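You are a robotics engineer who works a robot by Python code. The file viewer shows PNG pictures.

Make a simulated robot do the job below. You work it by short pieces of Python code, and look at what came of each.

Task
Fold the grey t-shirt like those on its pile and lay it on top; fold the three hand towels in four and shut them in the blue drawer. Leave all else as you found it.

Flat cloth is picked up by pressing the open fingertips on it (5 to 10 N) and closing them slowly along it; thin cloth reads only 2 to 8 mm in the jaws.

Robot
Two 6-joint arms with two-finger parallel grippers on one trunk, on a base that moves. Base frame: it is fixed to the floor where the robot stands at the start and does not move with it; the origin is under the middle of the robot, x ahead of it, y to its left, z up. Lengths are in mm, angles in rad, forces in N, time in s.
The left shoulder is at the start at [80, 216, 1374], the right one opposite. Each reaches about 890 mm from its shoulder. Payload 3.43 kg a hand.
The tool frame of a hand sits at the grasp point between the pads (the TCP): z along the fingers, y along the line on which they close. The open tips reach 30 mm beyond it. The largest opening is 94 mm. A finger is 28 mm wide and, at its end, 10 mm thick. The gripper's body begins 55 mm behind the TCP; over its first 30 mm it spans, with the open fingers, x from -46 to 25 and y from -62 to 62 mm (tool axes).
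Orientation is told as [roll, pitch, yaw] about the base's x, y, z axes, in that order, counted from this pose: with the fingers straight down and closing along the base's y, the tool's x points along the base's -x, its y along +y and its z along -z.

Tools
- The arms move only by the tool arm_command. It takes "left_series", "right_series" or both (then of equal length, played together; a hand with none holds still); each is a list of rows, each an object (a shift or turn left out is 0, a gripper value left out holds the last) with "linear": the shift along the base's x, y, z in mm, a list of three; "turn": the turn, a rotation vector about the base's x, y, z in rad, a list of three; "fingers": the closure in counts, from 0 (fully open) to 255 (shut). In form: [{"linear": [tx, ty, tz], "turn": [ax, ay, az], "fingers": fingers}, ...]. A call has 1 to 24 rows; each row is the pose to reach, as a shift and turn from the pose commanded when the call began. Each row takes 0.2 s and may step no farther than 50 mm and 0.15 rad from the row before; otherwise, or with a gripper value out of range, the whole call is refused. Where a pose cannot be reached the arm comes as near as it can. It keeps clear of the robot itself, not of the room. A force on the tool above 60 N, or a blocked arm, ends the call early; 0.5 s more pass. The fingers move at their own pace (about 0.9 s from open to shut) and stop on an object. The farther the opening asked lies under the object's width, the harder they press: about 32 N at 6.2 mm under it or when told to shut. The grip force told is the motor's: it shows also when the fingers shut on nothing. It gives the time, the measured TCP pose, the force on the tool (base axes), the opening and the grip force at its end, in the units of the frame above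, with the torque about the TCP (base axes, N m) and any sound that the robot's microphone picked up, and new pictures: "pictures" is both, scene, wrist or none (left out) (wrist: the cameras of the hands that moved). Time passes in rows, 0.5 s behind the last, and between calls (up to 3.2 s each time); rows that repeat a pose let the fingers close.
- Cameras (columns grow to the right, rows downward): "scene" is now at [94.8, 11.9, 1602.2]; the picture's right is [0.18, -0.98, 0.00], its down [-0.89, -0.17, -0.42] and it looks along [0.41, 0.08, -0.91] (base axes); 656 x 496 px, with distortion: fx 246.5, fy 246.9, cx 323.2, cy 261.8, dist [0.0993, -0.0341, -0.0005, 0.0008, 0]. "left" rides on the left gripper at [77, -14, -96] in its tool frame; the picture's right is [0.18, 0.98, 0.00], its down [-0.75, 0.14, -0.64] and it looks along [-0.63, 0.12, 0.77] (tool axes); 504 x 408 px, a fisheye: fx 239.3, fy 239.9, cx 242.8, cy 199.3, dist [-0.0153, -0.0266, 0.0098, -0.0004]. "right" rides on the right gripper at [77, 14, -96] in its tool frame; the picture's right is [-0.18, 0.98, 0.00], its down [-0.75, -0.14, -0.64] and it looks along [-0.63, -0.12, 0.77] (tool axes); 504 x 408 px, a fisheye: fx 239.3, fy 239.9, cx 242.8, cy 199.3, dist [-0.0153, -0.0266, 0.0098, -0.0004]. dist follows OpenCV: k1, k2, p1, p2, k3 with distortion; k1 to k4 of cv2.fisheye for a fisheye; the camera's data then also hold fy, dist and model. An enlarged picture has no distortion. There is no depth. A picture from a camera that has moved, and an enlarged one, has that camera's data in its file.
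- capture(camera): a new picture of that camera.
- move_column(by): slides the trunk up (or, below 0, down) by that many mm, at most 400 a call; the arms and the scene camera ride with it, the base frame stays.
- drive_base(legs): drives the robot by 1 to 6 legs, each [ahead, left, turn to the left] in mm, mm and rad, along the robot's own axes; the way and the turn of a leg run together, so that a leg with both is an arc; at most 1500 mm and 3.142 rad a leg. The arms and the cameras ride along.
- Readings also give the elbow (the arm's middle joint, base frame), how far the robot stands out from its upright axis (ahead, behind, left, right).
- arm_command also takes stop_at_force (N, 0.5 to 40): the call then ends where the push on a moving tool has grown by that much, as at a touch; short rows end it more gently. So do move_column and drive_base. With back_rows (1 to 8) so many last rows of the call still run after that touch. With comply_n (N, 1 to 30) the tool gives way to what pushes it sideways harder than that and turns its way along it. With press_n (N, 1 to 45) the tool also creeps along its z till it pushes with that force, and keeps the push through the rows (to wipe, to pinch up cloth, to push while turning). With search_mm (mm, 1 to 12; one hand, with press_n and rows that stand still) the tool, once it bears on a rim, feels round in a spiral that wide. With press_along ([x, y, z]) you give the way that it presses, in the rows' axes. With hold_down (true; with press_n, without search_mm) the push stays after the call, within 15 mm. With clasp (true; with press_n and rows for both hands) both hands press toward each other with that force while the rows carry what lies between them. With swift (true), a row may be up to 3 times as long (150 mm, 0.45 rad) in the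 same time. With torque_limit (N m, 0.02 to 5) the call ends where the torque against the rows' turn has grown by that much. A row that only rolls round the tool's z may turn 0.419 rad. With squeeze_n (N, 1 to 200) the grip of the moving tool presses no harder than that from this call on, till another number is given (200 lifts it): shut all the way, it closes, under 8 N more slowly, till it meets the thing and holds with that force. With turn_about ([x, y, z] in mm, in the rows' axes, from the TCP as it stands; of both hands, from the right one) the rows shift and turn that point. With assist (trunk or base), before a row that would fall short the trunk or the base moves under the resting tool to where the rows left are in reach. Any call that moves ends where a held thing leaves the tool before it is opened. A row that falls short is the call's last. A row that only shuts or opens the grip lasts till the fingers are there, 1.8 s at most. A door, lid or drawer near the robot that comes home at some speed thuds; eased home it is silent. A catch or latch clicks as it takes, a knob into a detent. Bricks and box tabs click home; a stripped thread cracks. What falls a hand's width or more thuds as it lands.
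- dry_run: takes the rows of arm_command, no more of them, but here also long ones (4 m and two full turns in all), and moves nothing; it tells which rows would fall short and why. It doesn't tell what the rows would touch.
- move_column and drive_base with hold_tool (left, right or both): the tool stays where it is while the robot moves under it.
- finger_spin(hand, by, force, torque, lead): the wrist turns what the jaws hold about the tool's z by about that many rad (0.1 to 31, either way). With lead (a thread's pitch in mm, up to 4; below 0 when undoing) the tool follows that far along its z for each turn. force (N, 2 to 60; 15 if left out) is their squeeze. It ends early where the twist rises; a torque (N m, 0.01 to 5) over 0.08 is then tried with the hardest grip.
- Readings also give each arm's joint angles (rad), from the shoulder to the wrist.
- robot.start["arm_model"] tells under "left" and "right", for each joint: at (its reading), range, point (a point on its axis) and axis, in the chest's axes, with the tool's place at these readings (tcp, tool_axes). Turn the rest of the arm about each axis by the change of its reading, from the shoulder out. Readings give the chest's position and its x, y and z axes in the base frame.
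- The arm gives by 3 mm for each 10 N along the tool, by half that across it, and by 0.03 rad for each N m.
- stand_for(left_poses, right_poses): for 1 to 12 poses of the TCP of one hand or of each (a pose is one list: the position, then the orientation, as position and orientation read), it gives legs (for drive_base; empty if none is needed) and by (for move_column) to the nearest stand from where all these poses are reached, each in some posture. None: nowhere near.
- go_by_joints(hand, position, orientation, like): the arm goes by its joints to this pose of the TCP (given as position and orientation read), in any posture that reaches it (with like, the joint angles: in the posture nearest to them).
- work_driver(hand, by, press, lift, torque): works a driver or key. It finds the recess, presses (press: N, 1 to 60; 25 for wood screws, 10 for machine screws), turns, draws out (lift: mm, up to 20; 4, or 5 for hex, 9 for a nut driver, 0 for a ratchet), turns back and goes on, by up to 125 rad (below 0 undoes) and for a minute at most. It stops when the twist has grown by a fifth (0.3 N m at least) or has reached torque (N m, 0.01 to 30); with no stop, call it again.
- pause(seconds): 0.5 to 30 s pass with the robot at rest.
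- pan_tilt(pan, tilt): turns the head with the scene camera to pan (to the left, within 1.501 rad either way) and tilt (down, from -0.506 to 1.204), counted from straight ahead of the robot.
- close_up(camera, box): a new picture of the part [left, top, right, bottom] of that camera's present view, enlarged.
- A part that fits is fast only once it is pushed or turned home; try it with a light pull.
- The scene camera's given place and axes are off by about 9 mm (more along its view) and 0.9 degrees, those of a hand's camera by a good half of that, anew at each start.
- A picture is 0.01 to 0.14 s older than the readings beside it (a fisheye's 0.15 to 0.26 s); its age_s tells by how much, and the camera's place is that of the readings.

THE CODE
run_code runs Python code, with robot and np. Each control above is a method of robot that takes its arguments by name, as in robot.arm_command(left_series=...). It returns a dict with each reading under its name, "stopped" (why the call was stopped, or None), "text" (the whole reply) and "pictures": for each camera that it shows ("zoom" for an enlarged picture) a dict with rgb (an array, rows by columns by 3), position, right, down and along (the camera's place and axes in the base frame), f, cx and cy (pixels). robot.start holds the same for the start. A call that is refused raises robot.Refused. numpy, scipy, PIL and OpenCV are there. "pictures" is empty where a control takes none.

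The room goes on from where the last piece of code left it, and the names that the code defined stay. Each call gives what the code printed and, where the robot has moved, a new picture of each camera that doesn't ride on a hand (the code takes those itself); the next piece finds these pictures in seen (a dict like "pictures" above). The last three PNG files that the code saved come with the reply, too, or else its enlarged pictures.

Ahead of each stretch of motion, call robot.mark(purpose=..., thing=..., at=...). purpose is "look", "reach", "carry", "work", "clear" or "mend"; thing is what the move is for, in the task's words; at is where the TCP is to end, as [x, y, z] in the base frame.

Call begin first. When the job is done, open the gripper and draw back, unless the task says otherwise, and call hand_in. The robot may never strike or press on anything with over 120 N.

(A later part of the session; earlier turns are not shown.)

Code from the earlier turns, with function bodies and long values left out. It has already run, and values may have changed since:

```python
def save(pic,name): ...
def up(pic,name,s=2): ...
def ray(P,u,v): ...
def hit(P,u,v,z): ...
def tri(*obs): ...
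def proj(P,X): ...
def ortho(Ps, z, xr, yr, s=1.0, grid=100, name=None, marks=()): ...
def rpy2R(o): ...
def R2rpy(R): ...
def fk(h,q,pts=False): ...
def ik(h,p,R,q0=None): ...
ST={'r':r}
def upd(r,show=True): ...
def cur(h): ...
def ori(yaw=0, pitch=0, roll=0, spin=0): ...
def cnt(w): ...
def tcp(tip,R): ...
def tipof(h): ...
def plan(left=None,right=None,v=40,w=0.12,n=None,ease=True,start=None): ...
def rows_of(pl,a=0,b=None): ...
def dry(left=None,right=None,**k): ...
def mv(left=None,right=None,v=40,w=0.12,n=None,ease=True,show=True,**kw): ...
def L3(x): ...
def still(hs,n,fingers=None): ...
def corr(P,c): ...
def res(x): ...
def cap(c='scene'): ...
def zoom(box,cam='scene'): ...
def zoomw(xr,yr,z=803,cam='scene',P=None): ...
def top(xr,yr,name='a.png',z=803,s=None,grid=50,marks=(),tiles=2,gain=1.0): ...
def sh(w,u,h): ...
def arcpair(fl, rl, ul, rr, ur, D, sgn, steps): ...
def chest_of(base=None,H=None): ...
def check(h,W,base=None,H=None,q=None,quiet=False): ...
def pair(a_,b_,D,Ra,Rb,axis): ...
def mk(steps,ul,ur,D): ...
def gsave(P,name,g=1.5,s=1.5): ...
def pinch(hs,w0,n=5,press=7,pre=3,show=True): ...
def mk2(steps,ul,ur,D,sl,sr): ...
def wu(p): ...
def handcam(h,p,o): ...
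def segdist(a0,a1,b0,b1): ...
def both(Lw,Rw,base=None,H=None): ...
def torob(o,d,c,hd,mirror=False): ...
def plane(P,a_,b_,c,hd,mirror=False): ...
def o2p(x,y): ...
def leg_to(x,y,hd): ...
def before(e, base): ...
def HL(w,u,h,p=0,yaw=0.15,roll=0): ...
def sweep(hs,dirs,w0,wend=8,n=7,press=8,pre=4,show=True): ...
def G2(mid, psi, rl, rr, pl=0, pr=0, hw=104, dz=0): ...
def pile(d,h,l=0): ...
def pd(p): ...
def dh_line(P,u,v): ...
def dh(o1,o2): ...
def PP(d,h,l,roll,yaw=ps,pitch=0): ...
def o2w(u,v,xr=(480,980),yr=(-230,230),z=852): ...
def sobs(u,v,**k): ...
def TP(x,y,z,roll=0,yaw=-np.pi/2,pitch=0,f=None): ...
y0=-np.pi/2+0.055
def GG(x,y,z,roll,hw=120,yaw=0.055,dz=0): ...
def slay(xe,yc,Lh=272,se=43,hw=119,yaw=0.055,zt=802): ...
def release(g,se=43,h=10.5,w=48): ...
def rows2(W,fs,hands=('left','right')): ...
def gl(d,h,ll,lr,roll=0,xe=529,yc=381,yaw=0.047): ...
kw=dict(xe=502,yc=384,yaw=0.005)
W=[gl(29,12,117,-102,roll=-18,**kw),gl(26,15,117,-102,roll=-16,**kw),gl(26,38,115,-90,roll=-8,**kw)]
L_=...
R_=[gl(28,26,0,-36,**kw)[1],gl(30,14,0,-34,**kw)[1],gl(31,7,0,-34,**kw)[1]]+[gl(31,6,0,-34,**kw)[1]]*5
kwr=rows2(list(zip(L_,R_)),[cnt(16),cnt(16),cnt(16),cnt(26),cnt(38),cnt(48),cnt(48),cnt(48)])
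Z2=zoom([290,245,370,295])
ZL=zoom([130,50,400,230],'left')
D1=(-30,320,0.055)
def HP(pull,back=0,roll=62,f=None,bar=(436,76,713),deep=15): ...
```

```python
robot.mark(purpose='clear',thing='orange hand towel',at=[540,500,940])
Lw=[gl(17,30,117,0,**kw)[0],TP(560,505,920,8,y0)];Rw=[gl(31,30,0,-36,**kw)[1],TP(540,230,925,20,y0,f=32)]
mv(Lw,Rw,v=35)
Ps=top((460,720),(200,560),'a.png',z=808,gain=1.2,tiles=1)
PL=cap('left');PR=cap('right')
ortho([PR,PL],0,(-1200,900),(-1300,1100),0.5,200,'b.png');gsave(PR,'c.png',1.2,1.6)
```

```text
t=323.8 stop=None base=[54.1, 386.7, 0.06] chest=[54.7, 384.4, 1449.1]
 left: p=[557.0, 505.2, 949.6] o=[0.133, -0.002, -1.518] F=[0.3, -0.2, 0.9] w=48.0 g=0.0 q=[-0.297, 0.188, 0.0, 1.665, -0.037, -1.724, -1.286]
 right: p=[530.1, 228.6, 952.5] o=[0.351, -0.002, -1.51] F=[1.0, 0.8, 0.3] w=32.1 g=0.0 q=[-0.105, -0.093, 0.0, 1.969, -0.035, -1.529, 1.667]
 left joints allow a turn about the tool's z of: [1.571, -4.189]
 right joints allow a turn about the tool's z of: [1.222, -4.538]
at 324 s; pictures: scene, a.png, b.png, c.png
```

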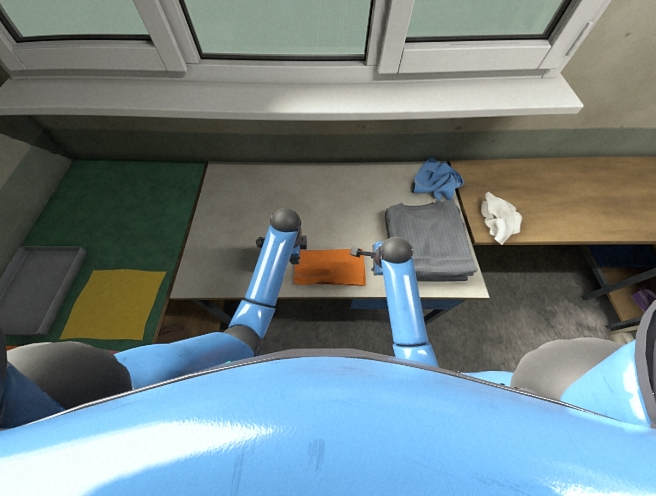

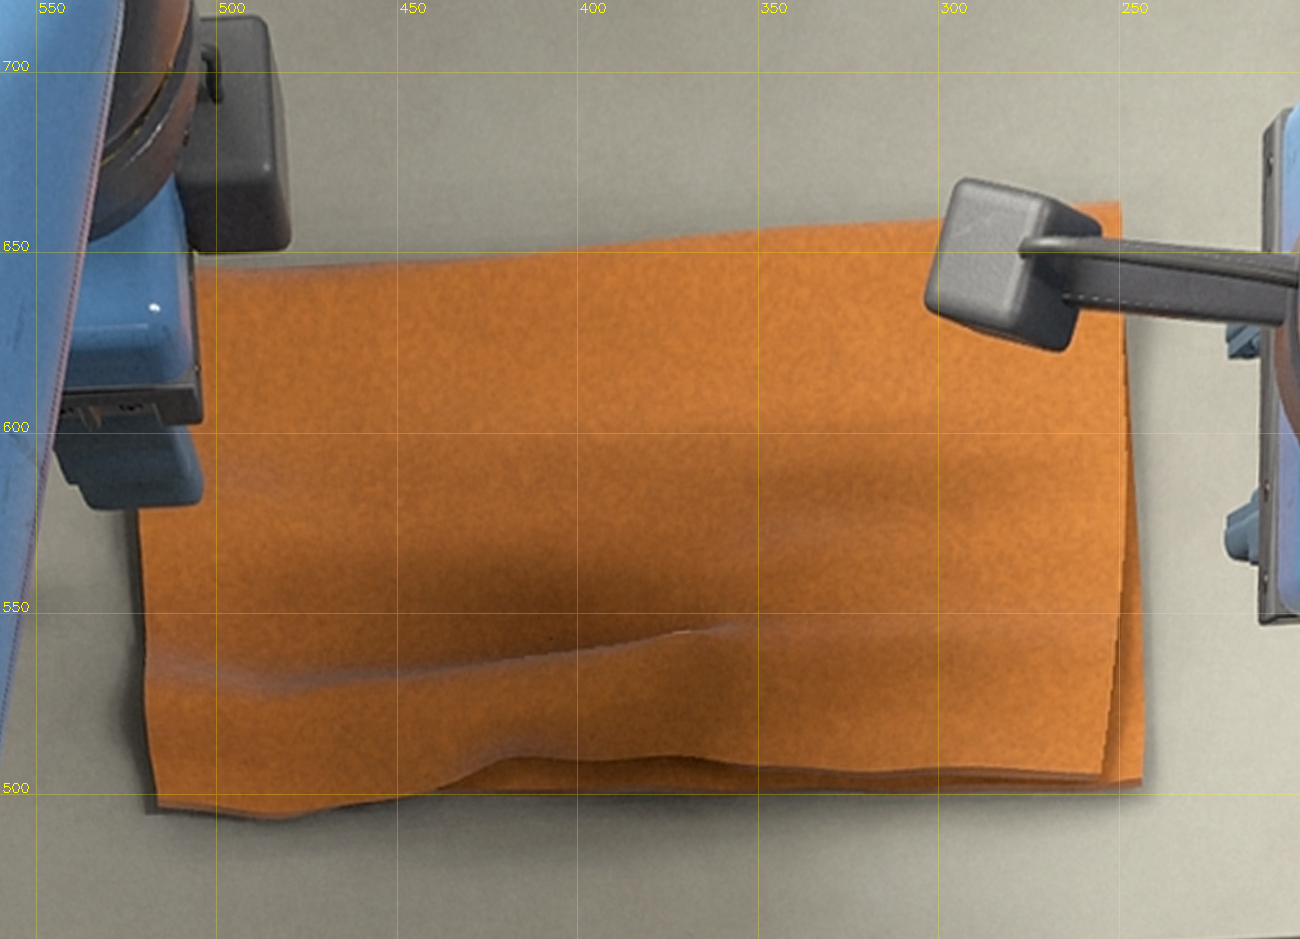

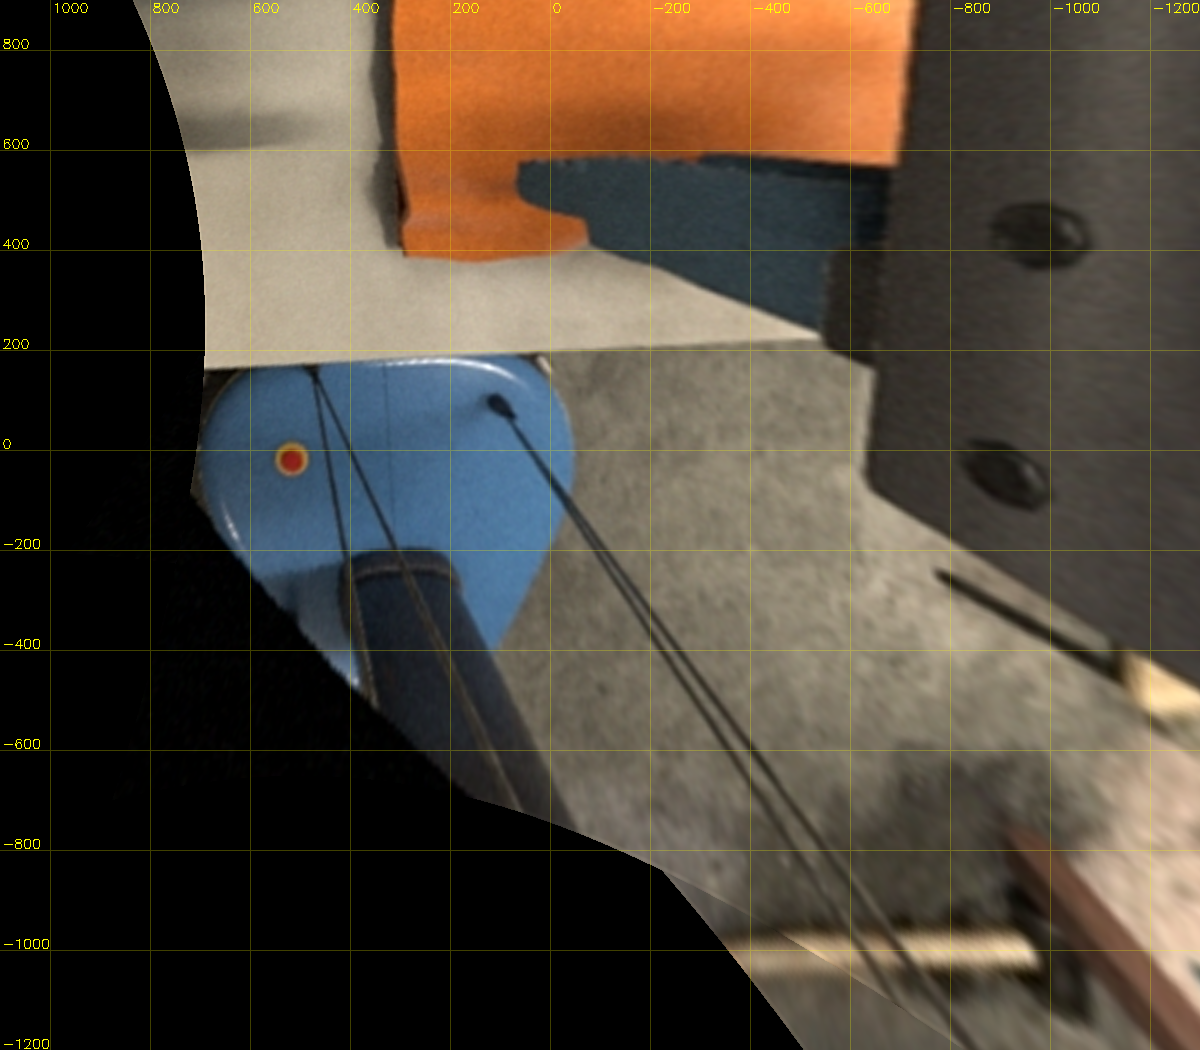

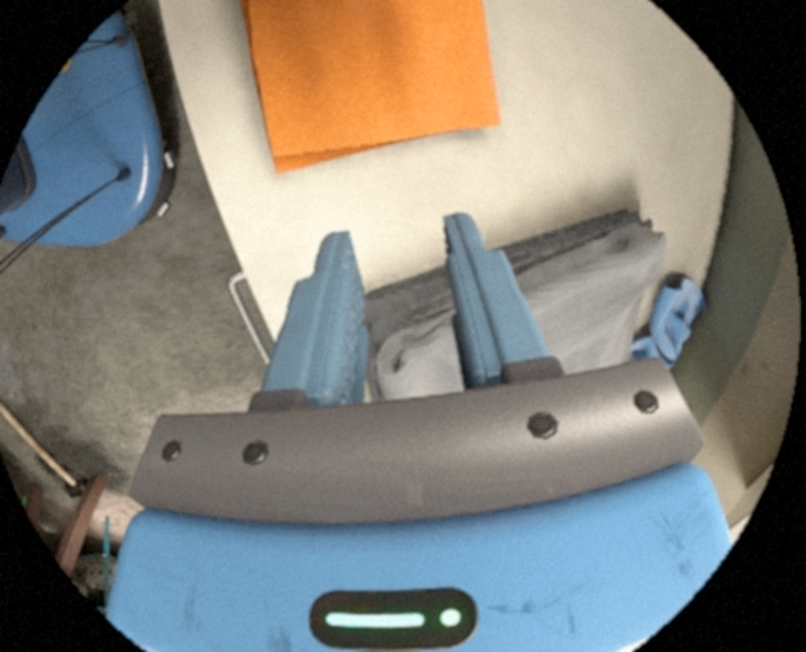

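```python
robot.mark(purpose='look',thing='floor behind the robot',at=L3(cur('left')[0]))
upd(robot.pan_tilt(pan=1.5,tilt=0.95),False)
P=cap();gsave(P,'c.png',1.4,1.6);ortho([P],0,(-1200,900),(-300,1500),0.45,200,'b.png')
```

```text
at 326 s; pictures: scene, c.png, b.png
```

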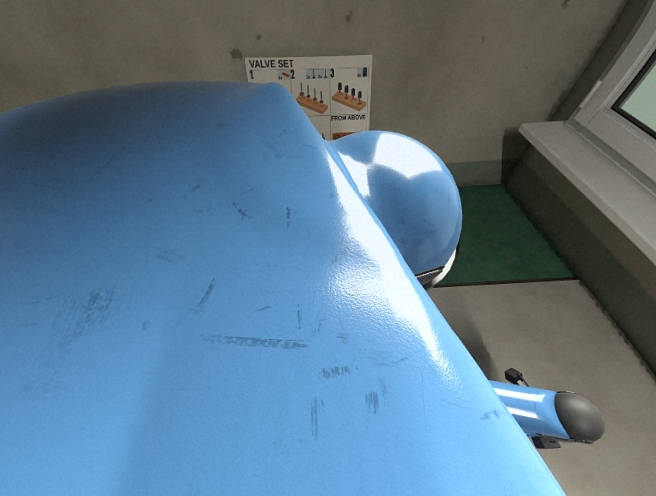

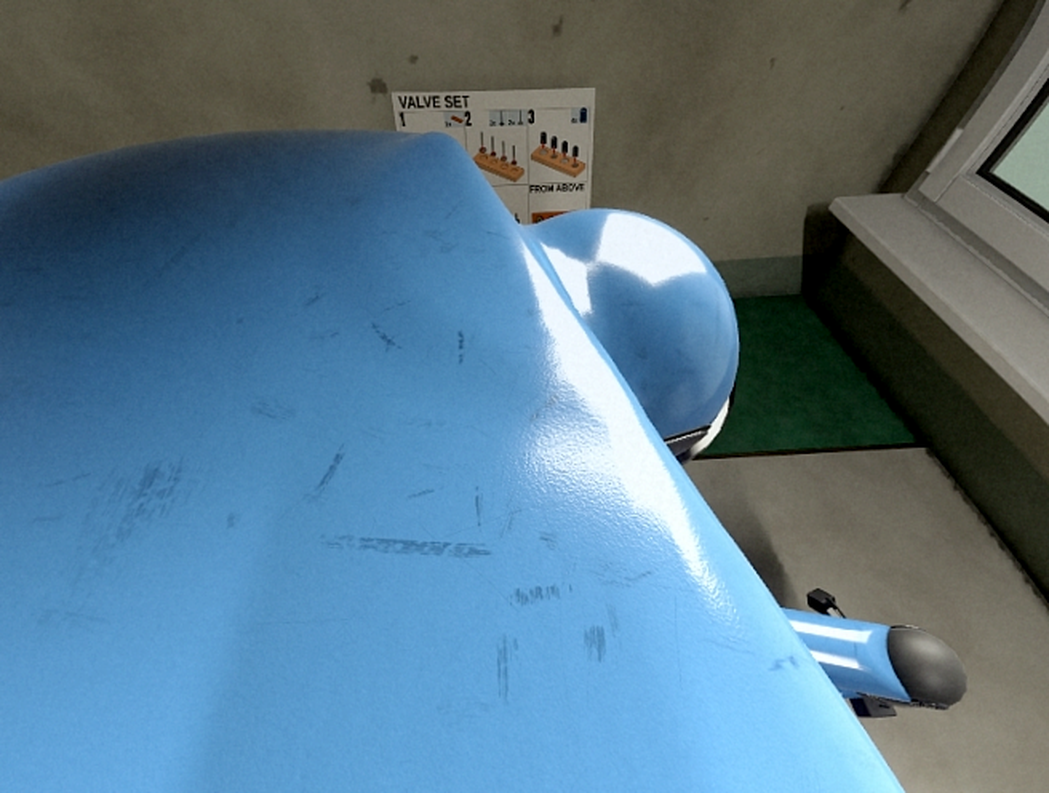

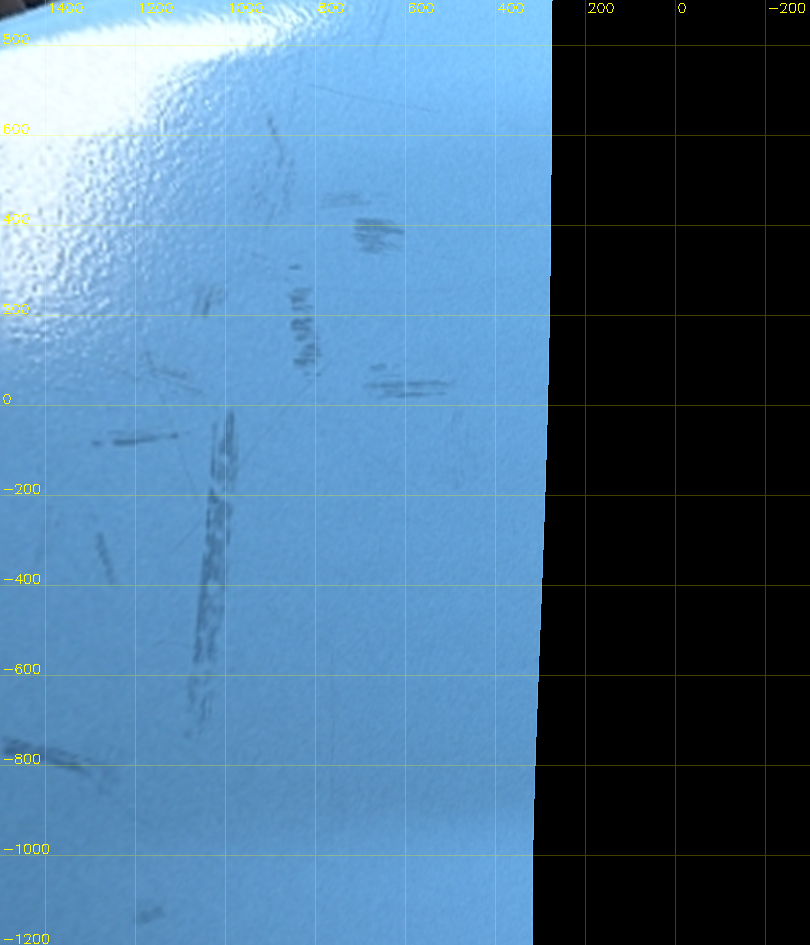

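```python
upd(robot.pan_tilt(pan=0,tilt=1.1),False)
D1=(-150,0,0.055)
for H in (1449,1330,1280):
    print(H);check('left',[HP(0,80,42),HP(0,0,42),HP(130,0,42),HP(260,0,42),HP(260,60,42)],base=D1,H=H)
    check('right',[TP(340,130,960,0,0.055),TP(340,120,800,10,0.055),TP(340,20,685,35,0.055)],base=D1,H=H,q=np.array([0.5,0.3,0,1.3,0,-1.5,-0.5]))
robot.mark(purpose='reach',thing='orange hand towel, its middle',at=[576,382.5,838])
Rw=[TP(560,320,895,0,-0.7,f=52),TP(576,382.5,850,0,0.04),TP(576,382.5,815,0,0.04)]
Lw=[TP(520,560,940,18,y0,f=32),TP(470,590,960,35,y0),TP(450,600,965,42,y0)]
t=dry(Lw,Rw,v=35,w=0.14)
```

```text
1449
left [372.5, 72.5, 783.6] err 0.0 [-0.51  0.1   0.    1.07 -0.62 -0.6  -0.65] elbow [ -15.  187. 1093.] wrist [236.  65. 936.]
left [426.0, 75.4, 724.1] err 14.7 [-0.43  0.51  0.    0.22 -1.39 -0.27  0.15] elbow [ 112.  142. 1151.] wrist [283.  74. 890.]
left [296.2, 68.3, 724.1] err 35.6 [-0.69  0.44  0.    0.03 -1.85 -0.54  0.85] elbow [  70.  108. 1138.] wrist [162.  41. 839.]
left [166.4, 61.2, 724.1] err 61.4 [-1.17  0.32  0.    0.03 -1.56 -0.85  1.04] elbow [ -18.   86. 1116.] wrist [ 15.  19. 806.]
left [126.3, 58.9, 768.7] err 96.2 [-1.44  0.33  0.    0.03 -1.31 -1.08  1.04] elbow [ -54.   71. 1118.] wrist [-39.  -6. 808.]
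right [340.0, 130.0, 990.0] err 0.0 [-0.65  0.51  0.    1.32  0.   -1.83  0.65] elbow [  99.  -76. 1150.] wrist [ 340.  130. 1195.]
right [340.3, 114.8, 829.5] err 0.0 [-0.57  0.46  0.    0.87  0.15 -1.25  0.53] elbow [  99.  -97. 1141.] wrist [ 342.   79. 1031.]
right [340.9, 2.8, 709.6] err 19.6 [-0.19  0.52  0.    0.22  0.86 -0.77 -0.44] elbow [ 148. -158. 1153.] wrist [ 329. -112.  894.]
1330
left [372.5, 72.5, 783.6] err 0.0 [-0.51 -0.    0.    1.59 -0.41 -0.96 -0.94] elbow [-50. 204. 968.] wrist [236.  65. 936.]
left [426.0, 75.4, 724.1] err 0.0 [-0.44  0.17  0.    1.19 -0.45 -0.73 -0.89] elbow [  9. 182. 979.] wrist [289.  68. 876.]
left [296.2, 68.3, 724.1] err 0.0 [-0.64 -0.15  0.    1.55 -0.55 -0.86 -0.68] elbow [-97. 229. 966.] wrist [159.  61. 876.]
left [166.4, 61.2, 724.1] err 0.0 [-1.03 -0.39  0.    1.74 -0.72 -1.06 -0.27] elbow [-139.  304.  981.] wrist [ 29.  54. 876.]
left [126.3, 58.9, 768.7] err 0.0 [-1.22 -0.47  0.    1.94 -0.72 -1.27 -0.19] elbow [-133.  339.  990.] wrist [-11.  51. 921.]
right [340.0, 130.0, 990.0] err 30.8 [-0.65  0.56  0.    1.55  0.   -2.01  0.65] elbow [ 112.  -65. 1043.] wrist [ 333.  124. 1177.]
right [340.3, 114.8, 829.5] err 0.0 [-0.57  0.4   0.    1.35  0.15 -1.65  0.59] elbow [  84. -108. 1011.] wrist [ 342.   79. 1031.]
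right [340.9, 2.8, 709.6] err 0.0 [-0.18  0.22  0.    1.12  0.63 -1.28  0.01] elbow [  54. -184.  985.] wrist [ 347. -115.  877.]
1280
left [372.5, 72.5, 783.6] err 0.0 [-0.51 -0.01  0.    1.75 -0.37 -1.11 -1.01] elbow [-51. 205. 918.] wrist [236.  65. 936.]
left [426.0, 75.4, 724.1] err 0.0 [-0.44  0.13  0.    1.4  -0.38 -0.88 -0.98] elbow [ -3. 187. 926.] wrist [289.  68. 876.]
left [296.2, 68.3, 724.1] err 0.0 [-0.64 -0.18  0.    1.74 -0.5  -0.99 -0.78] elbow [-106.  235.  917.] wrist [159.  61. 876.]
left [166.4, 61.2, 724.1] err 0.0 [-1.03 -0.42  0.    1.93 -0.67 -1.17 -0.37] elbow [-146.  315.  934.] wrist [ 29.  54. 876.]
left [126.3, 58.9, 768.7] err 0.0 [-1.22 -0.48  0.    2.11 -0.7  -1.38 -0.29] elbow [-135.  345.  942.] wrist [-11.  51. 921.]
right [340.0, 130.0, 990.0] err 57.5 [-0.65  0.58  0.    1.64  0.   -2.01  0.65] elbow [116. -61. 998.] wrist [ 325.  117. 1161.]
right [340.3, 114.8, 829.5] err 0.0 [-0.57  0.42  0.    1.48  0.15 -1.8   0.61] elbow [  89. -104.  965.] wrist [ 342.   79. 1031.]
right [340.9, 2.8, 709.6] err 0.0 [-0.18  0.18  0.    1.34  0.61 -1.43  0.12] elbow [  41. -187.  930.] wrist [ 347. -115.  877.]
15 rows: every row is in reach
at 328 s; pictures: scene
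```

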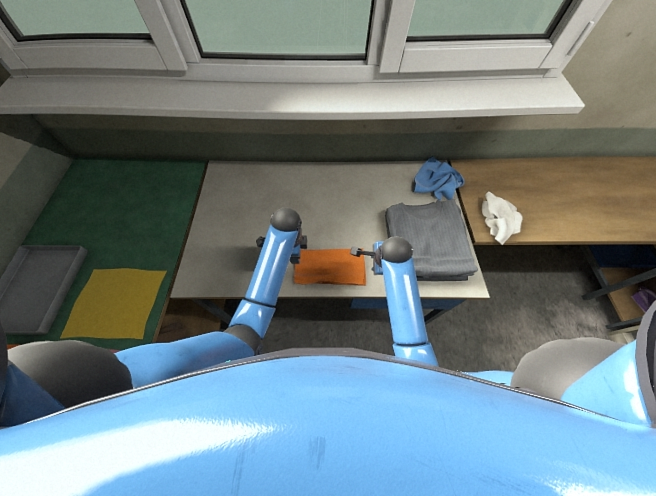

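```python
mv(Lw,Rw,v=35,w=0.14)
PR=cap('right');ortho([PR],809,(470,690),(210,550),3,20,'a.png',marks=[tipof('right')]);gsave(PR,'c.png',1.2,1.6)
```

```text
t=331.2 stop=None base=[54.1, 386.7, 0.06] chest=[54.1, 384.5, 1449.1]
 left: p=[429.5, 599.8, 987.7] o=[0.738, -0.003, -1.515] F=[1.0, 2.3, 0.5] w=32.1 g=0.1 q=[-0.122, -0.522, 0.0, 2.281, -0.093, -1.026, -1.429]
 right: p=[575.6, 382.9, 844.6] o=[-0.004, 0.002, 0.033] F=[0.3, -0.6, 0.5] w=51.9 g=0.0 q=[-0.398, 0.377, 0.0, 1.068, -0.003, -1.449, 0.422]
 left joints allow a turn about the tool's z of: [1.571, -4.363]
 right joints allow a turn about the tool's z of: [2.443, -3.316]
at 331 s; pictures: scene, a.png, c.png
```

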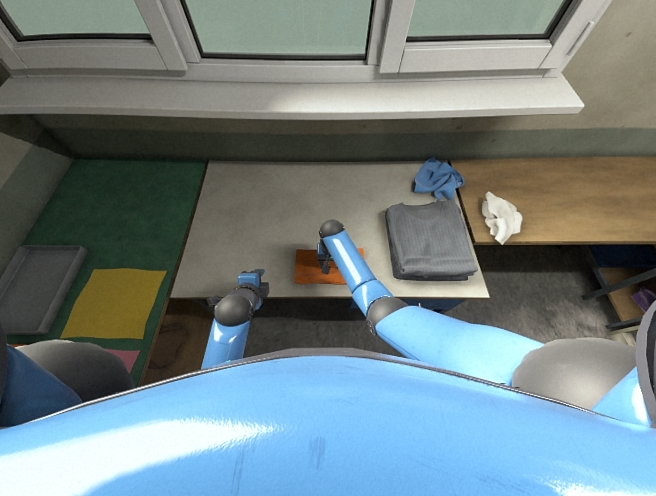

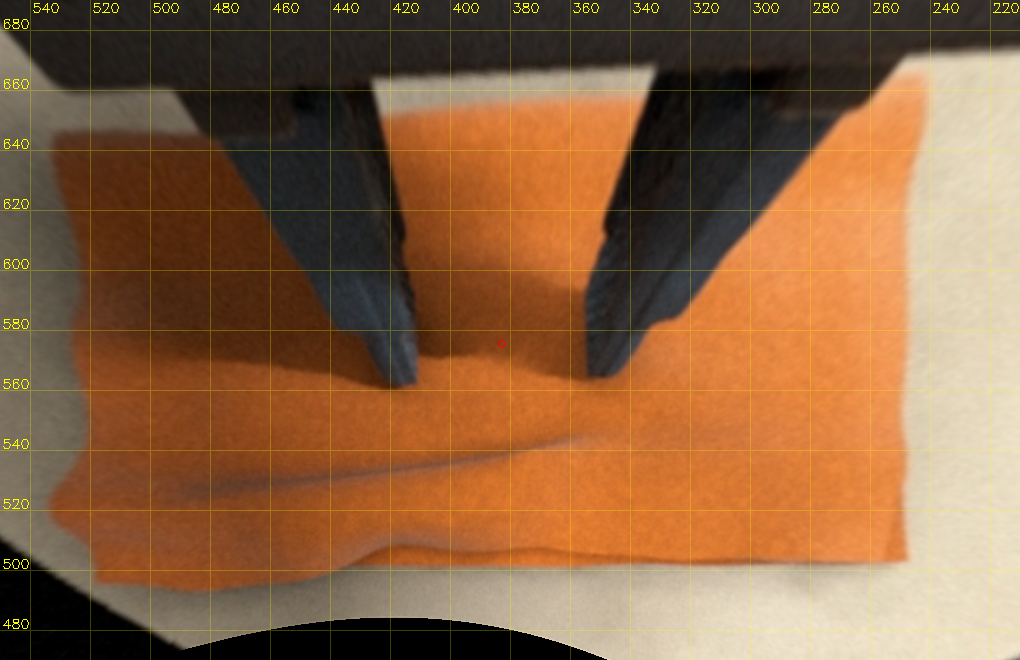

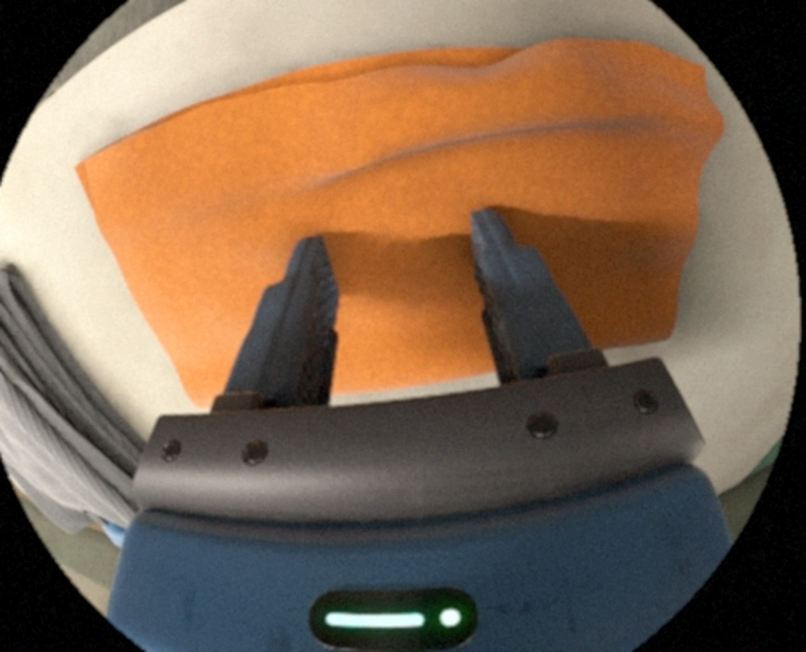

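```python
robot.mark(purpose='work',thing='orange hand towel: second fold',at=[576,382,1010])
pinch(['right'],52,n=4,pre=4,press=8)
gsave(cap('right'),'b.png',1.2,1.6)
mv(None,[TP(576,382.5,815,0,0.04,f=0),TP(574,382.5,870,0,0.04)],v=20)
gsave(cap('right'),'c.png',1.2,1.6);Z2=zoom([285,225,375,300]);gsave(Z2,'a.png',1.3,1.6)
```

```text
t=332.4 stop=None base=[54.1, 386.7, 0.06] chest=[53.7, 384.4, 1449.2]
 left: p=[429.4, 599.6, 987.4] o=[0.737, -0.003, -1.515] F=[0.8, 2.5, 0.9] w=32.1 g=0.2 q=[-0.124, -0.52, 0.0, 2.279, -0.094, -1.028, -1.428]
 right: p=[576.1, 383.1, 837.8] o=[-0.004, 0.0, 0.033] F=[-1.0, -0.1, 6.2] w=51.9 g=0.1 q=[-0.398, 0.386, 0.0, 1.033, -0.003, -1.421, 0.422]
 left_mean force: [0.82, 2.57, 0.94]
 right_mean force: [0.4, -0.01, 2.87]
 right joints allow a turn about the tool's z of: [2.443, -3.316]
t=335.3 stop=None base=[54.1, 386.7, 0.06] chest=[53.1, 384.3, 1449.1]
 left: p=[429.0, 599.5, 987.7] o=[0.737, -0.003, -1.515] F=[0.8, 2.8, 0.9] w=32.1 g=0.0 q=[-0.124, -0.52, 0.0, 2.279, -0.094, -1.028, -1.428]
 right: p=[576.0, 382.9, 838.3] o=[-0.004, -0.005, 0.037] F=[-0.8, -0.1, 8.1] w=8.7 g=30.0 q=[-0.4, 0.384, 0.0, 1.038, -0.005, -1.419, 0.419]
 left_mean force: [0.84, 2.65, 0.97]
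 right_mean force: [-0.11, -0.37, 8.28]
 right joints allow a turn about the tool's z of: [2.443, -3.316]
t=336.7 stop=None base=[54.1, 386.7, 0.06] chest=[54.5, 384.5, 1449.1]
 left: p=[429.9, 599.6, 987.4] o=[0.737, -0.003, -1.515] F=[1.0, 3.0, 0.8] w=32.1 g=0.0 q=[-0.124, -0.52, 0.0, 2.279, -0.094, -1.028, -1.428]
 right: p=[574.1, 381.9, 896.8] o=[0.005, 0.005, 0.037] F=[0.1, 0.3, -1.4] w=7.8 g=27.7 q=[-0.394, 0.344, 0.0, 1.285, 0.005, -1.63, 0.414]
 right joints allow a turn about the tool's z of: [2.443, -3.316]
at 337 s; pictures: scene, b.png, c.png, a.png
```

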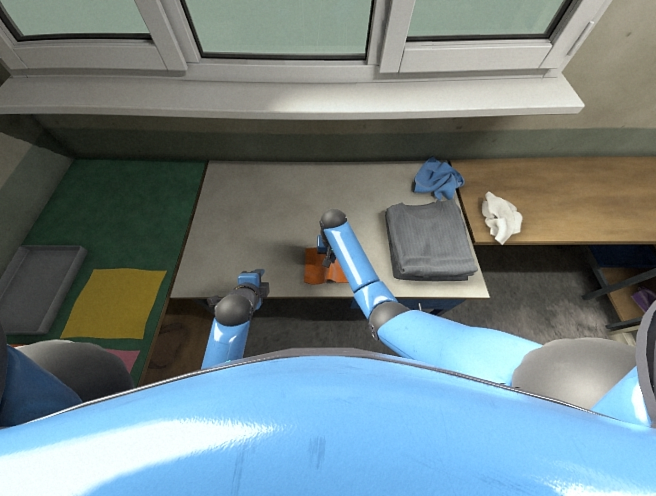

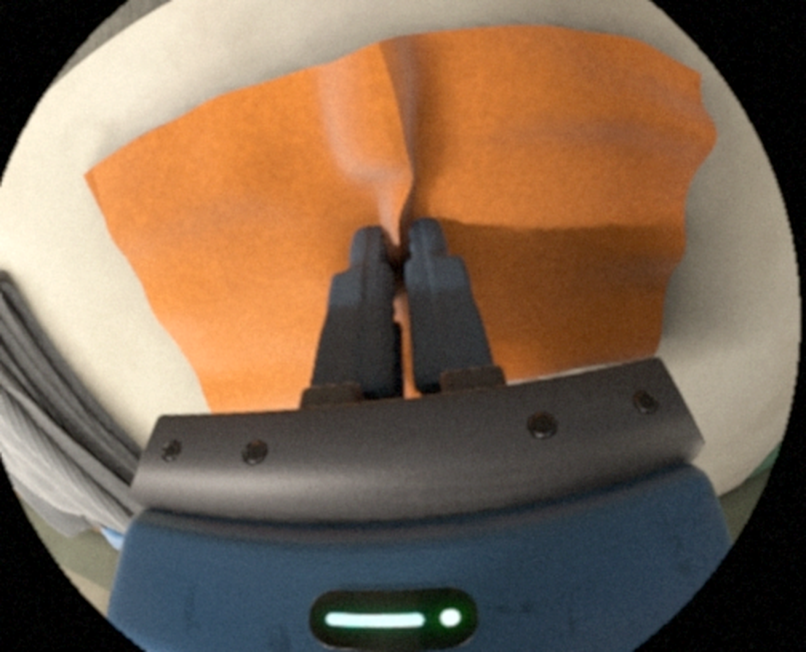

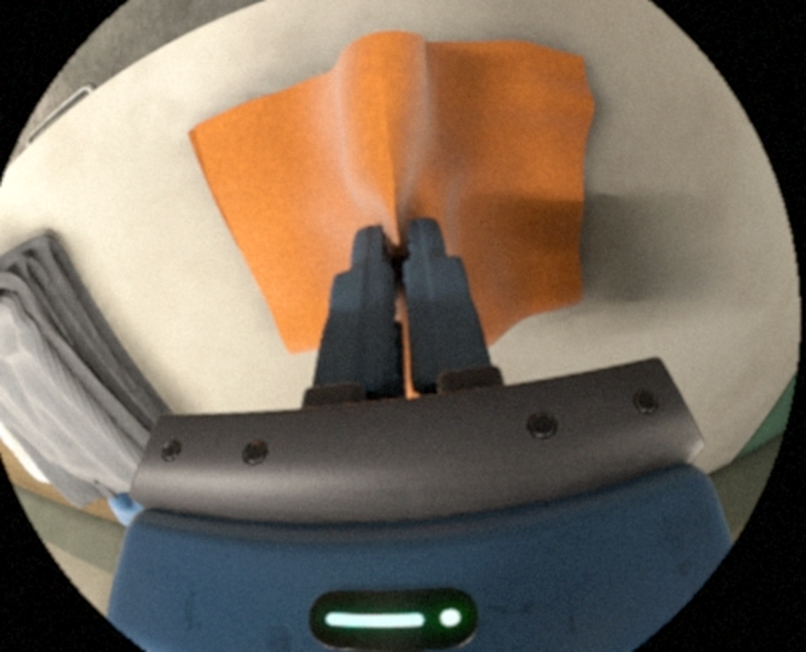

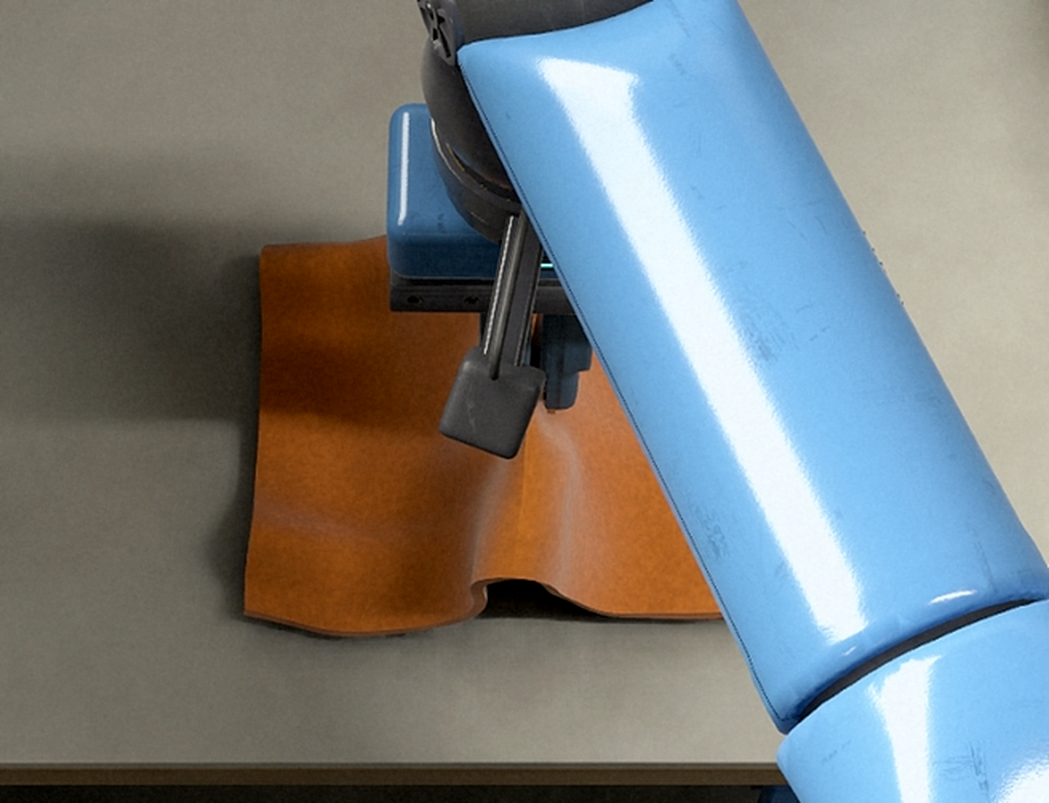

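```python
Rw=[TP(570,378,930,0,0.04),TP(555,360,985,0,0.05)]
t=dry(None,Rw,v=28)
if 'every row' in t:
    mv(None,Rw,v=28)
    gsave(cap('right'),'c.png',1.2,1.6);Z2=zoom([285,205,385,290]);gsave(Z2,'a.png',1.3,1.6);gsave(cap('left'),'b.png',1.2,1.6)
```

```text
6 rows: every row is in reach
t=338.6 stop=None base=[54.2, 386.7, 0.06] chest=[54.5, 384.6, 1449.1]
 left: p=[429.9, 599.8, 987.3] o=[0.737, -0.003, -1.515] F=[1.0, 2.9, 0.8] w=32.1 g=0.1 q=[-0.124, -0.52, 0.0, 2.279, -0.094, -1.028, -1.428]
 right: p=[555.4, 360.9, 1013.1] o=[-0.002, -0.002, 0.051] F=[-0.4, 0.0, -0.4] w=7.8 g=27.3 q=[-0.374, 0.312, 0.0, 1.702, -0.002, -2.012, 0.377]
 right joints allow a turn about the tool's z of: [2.618, -3.316]
at 340 s; pictures: scene, c.png, a.png, b.png
```

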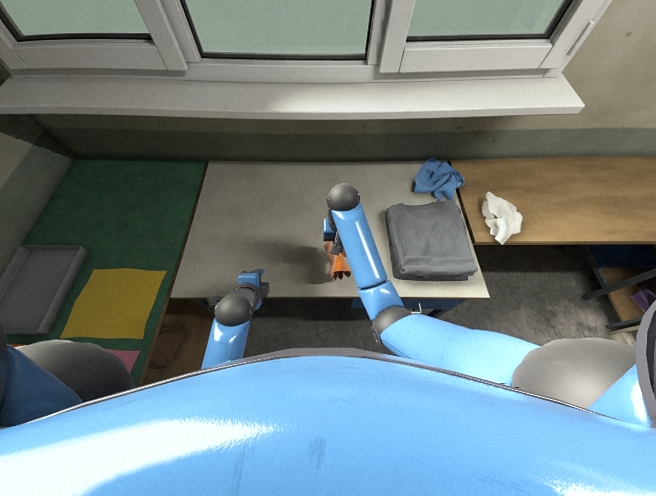

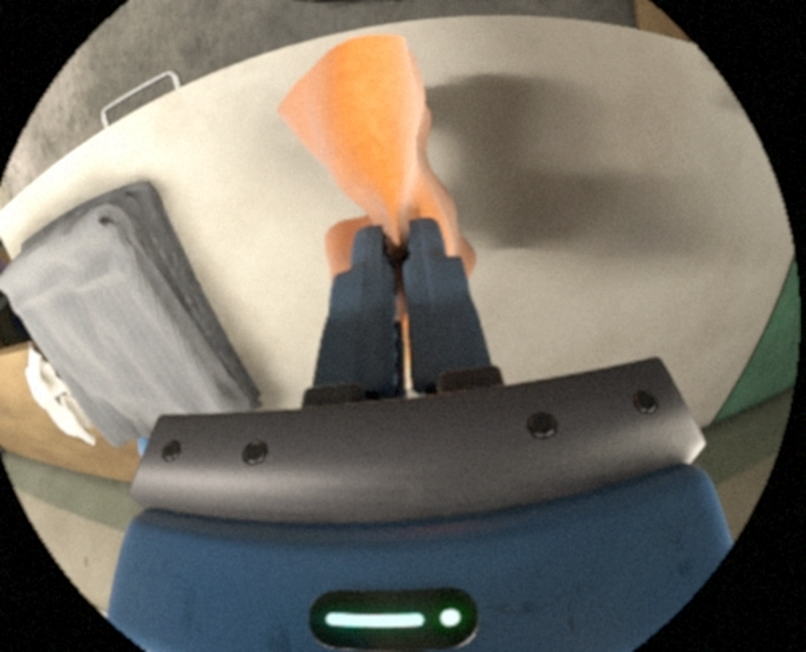

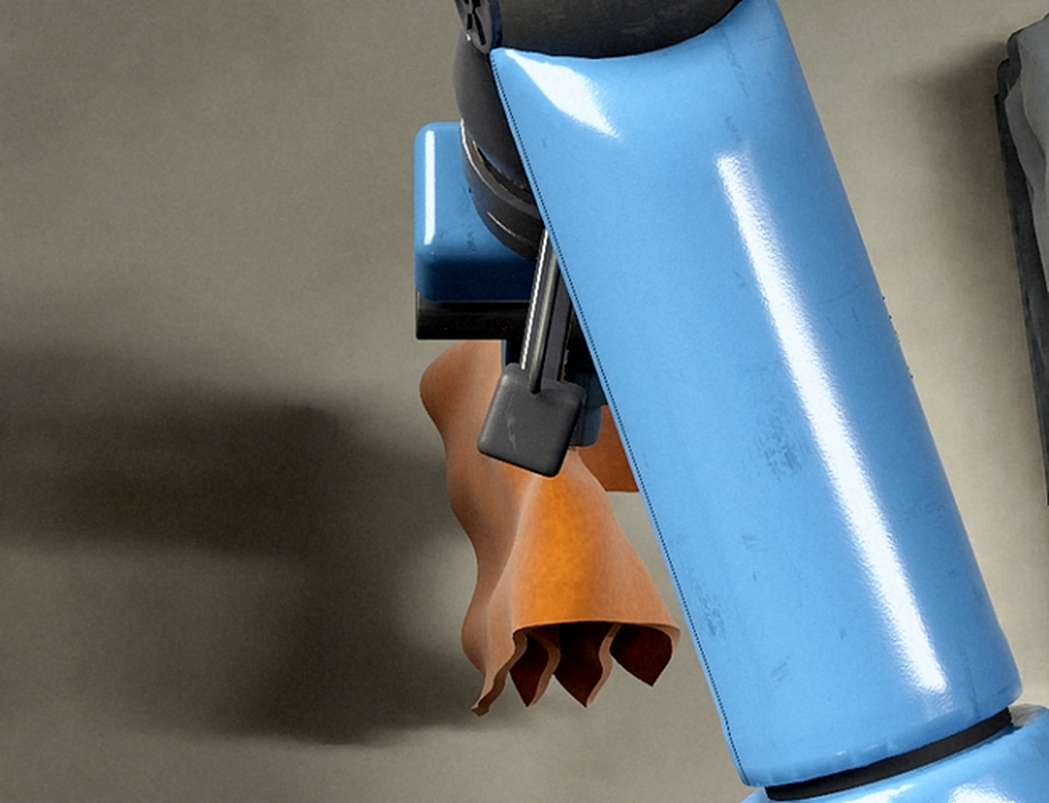

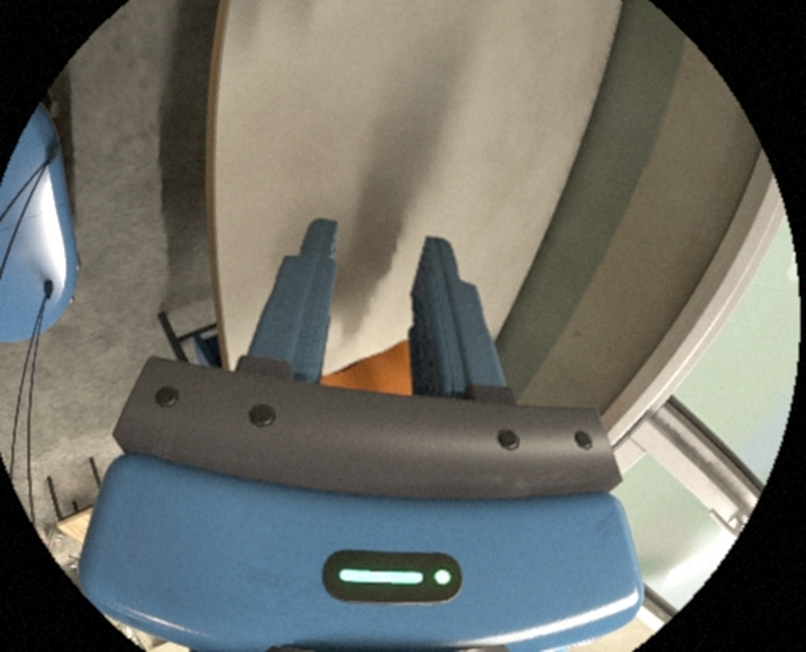

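```python
robot.mark(purpose='carry',thing='orange hand towel to the blue drawer',at=[270,-240,930])
Rw=[TP(455,300,975,5,0.055,pitch=12)]
t=dry(None,Rw,v=35)
if 'every row' in t:
    mv(None,Rw,v=35,show=False)
    l1=leg_to(-25,70,0.055);c=np.cos(.055);s_=np.sin(.055);dx,dy=-150+25,0-70
    upd(robot.drive_base(legs=[l1,[round(c*dx+s_*dy,1),round(-s_*dx+c*dy,1),0]]))
    if not ST['r']['stopped']:
        upd(robot.move_column(by=-95))
        P=cap();Zh=zoomw((420,480),(-140,300),z=720,P=P);gsave(Zh,'a.png',1.5,1.6);PL=cap('left');gsave(PL,'b.png',1.4,1.6);gsave(cap('right'),'c.png',1.4,1.6)
```

```text
6 rows: every row is in reach
t=346.2 stop=None base=[-148.2, 1.2, 0.057] chest=[-147.8, 4.8, 1449.1]
 left: p=[226.6, 218.3, 985.9] o=[0.733, -0.002, -1.517] F=[0.8, 3.1, 2.0] w=32.1 g=0.0 q=[-0.129, -0.522, 0.0, 2.279, -0.099, -1.028, -1.422]
 right: p=[245.4, -84.8, 1004.9] o=[0.087, -0.204, 0.056] F=[0.6, -0.9, -1.0] w=7.5 g=27.0 q=[-0.316, -0.143, 0.0, 2.217, 0.021, -1.85, 0.314]
t=348.3 stop=None base=[-148.7, 1.0, 0.057] chest=[-151.9, 2.8, 1354.3]
 left: p=[223.8, 217.3, 893.0] o=[0.736, -0.002, -1.517] F=[0.8, 1.8, 1.2] w=32.1 g=0.1 q=[-0.126, -0.522, 0.0, 2.281, -0.098, -1.028, -1.426]
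 right: p=[242.7, -86.5, 911.6] o=[0.089, -0.206, 0.054] F=[0.3, -0.1, -0.8] w=7.5 g=27.3 q=[-0.316, -0.141, 0.0, 2.218, 0.021, -1.852, 0.314]
at 349 s; pictures: scene, a.png, b.png, c.png
```

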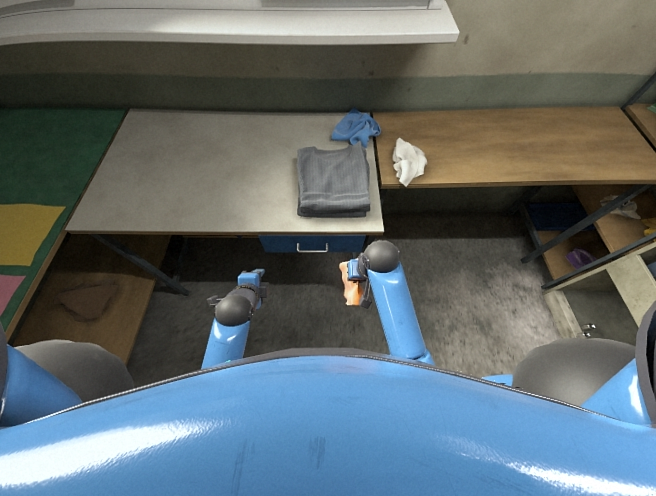

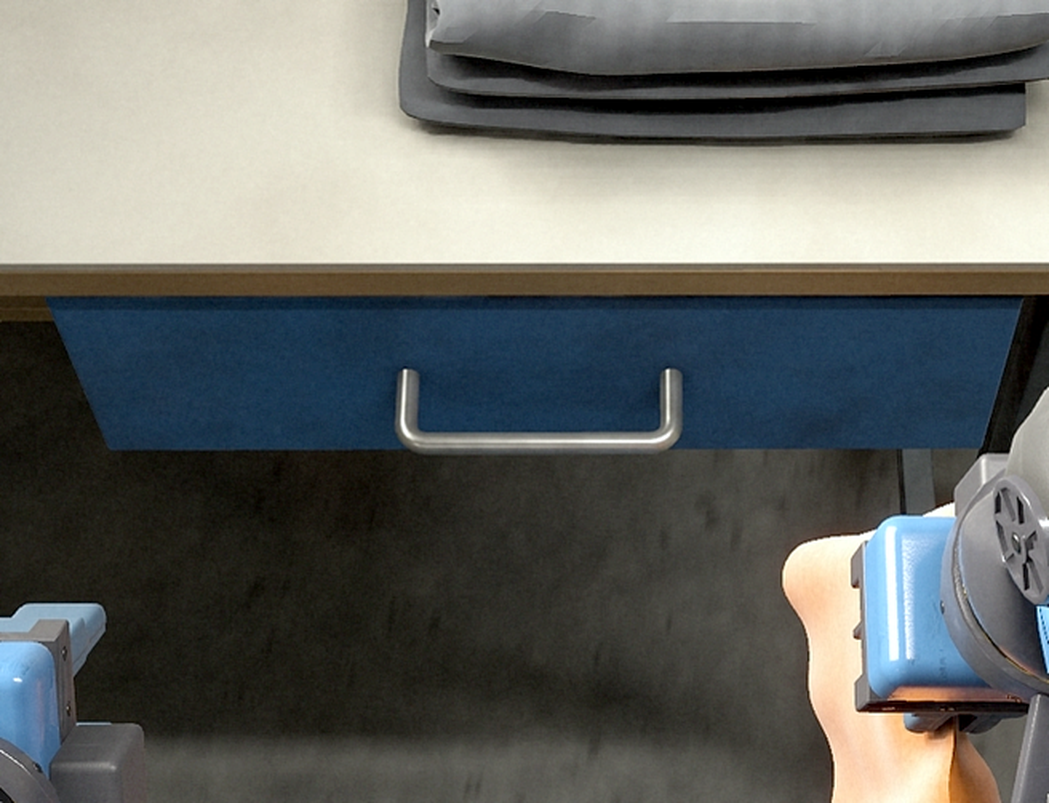

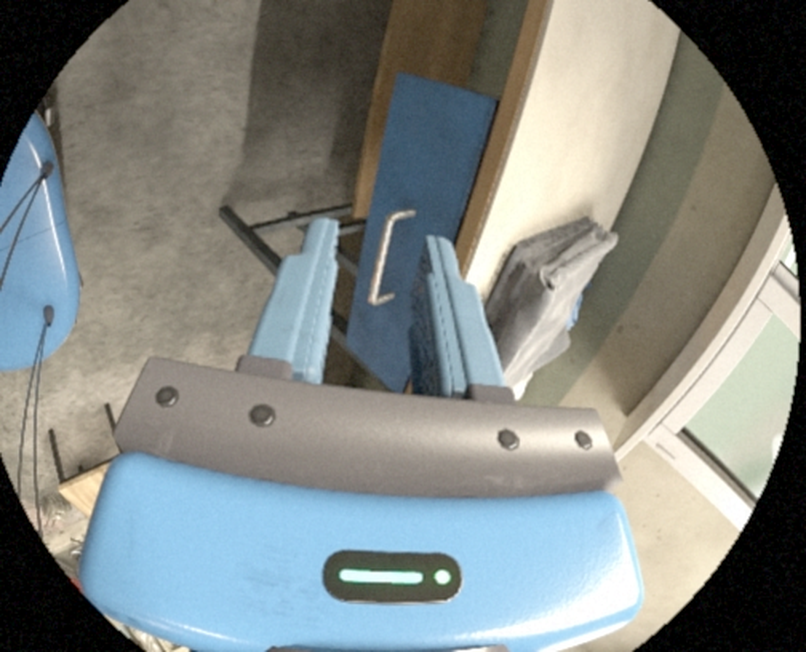

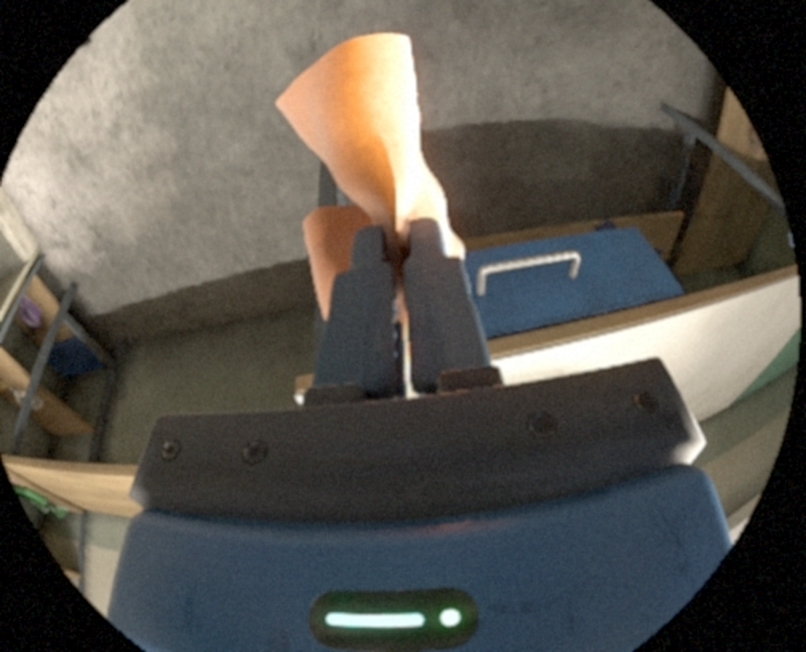

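```python
PR=cap('right')
def s16(P,u,v): return (P,u/1.6,v/1.6)
print('foot L',tri(s16(Zh,407,370),s16(PL,414,213),s16(PR,574,277)))
print('foot R',tri(s16(Zh,671,370),s16(PL,393,297),s16(PR,481,294)))
print('bend L',tri(s16(Zh,411,440),s16(PL,392,218),s16(PR,576,256)))
print('bend R',tri(s16(Zh,668,440),s16(PL,374,300),s16(PR,484,269)))
print('front LB',tri(s16(Zh,108,449),s16(PL,398,73),s16(PR,638,229)))
print('front RB',tri(s16(Zh,980,449),s16(PL,347,345)))
print('front LT',tri(s16(Zh,47,298),s16(PL,497,101),s16(PR,684,293)))
ZL=zoom([215,110,285,210],'left');gsave(ZL,'b.png',1.3,1.6);ZR=zoom([285,140,380,200],'right');gsave(ZR,'c.png',1.3,1.6)
```

```text
foot L (array([469.1, 136.1, 709.8]), [0.7, 1.9, 1.7])
foot R (array([474.2,  15.6, 710.8]), [1.2, 2.0, 1.6])
bend L (array([436.2, 131.7, 706.7]), [1.5, 0.7, 2.1])
bend R (array([441.6,  17.2, 705.7]), [0.8, 0.4, 0.5])
front LB (array([460.3, 286. , 640.7]), [1.2, 2.3, 3.2])
front RB (array([ 481.3, -133.6,  639.2]), [0.1, 0.1])
front LT (array([462.8, 286.7, 768.9]), [0.6, 0.1, 0.6])
at 349 s; pictures: b.png, c.png
```

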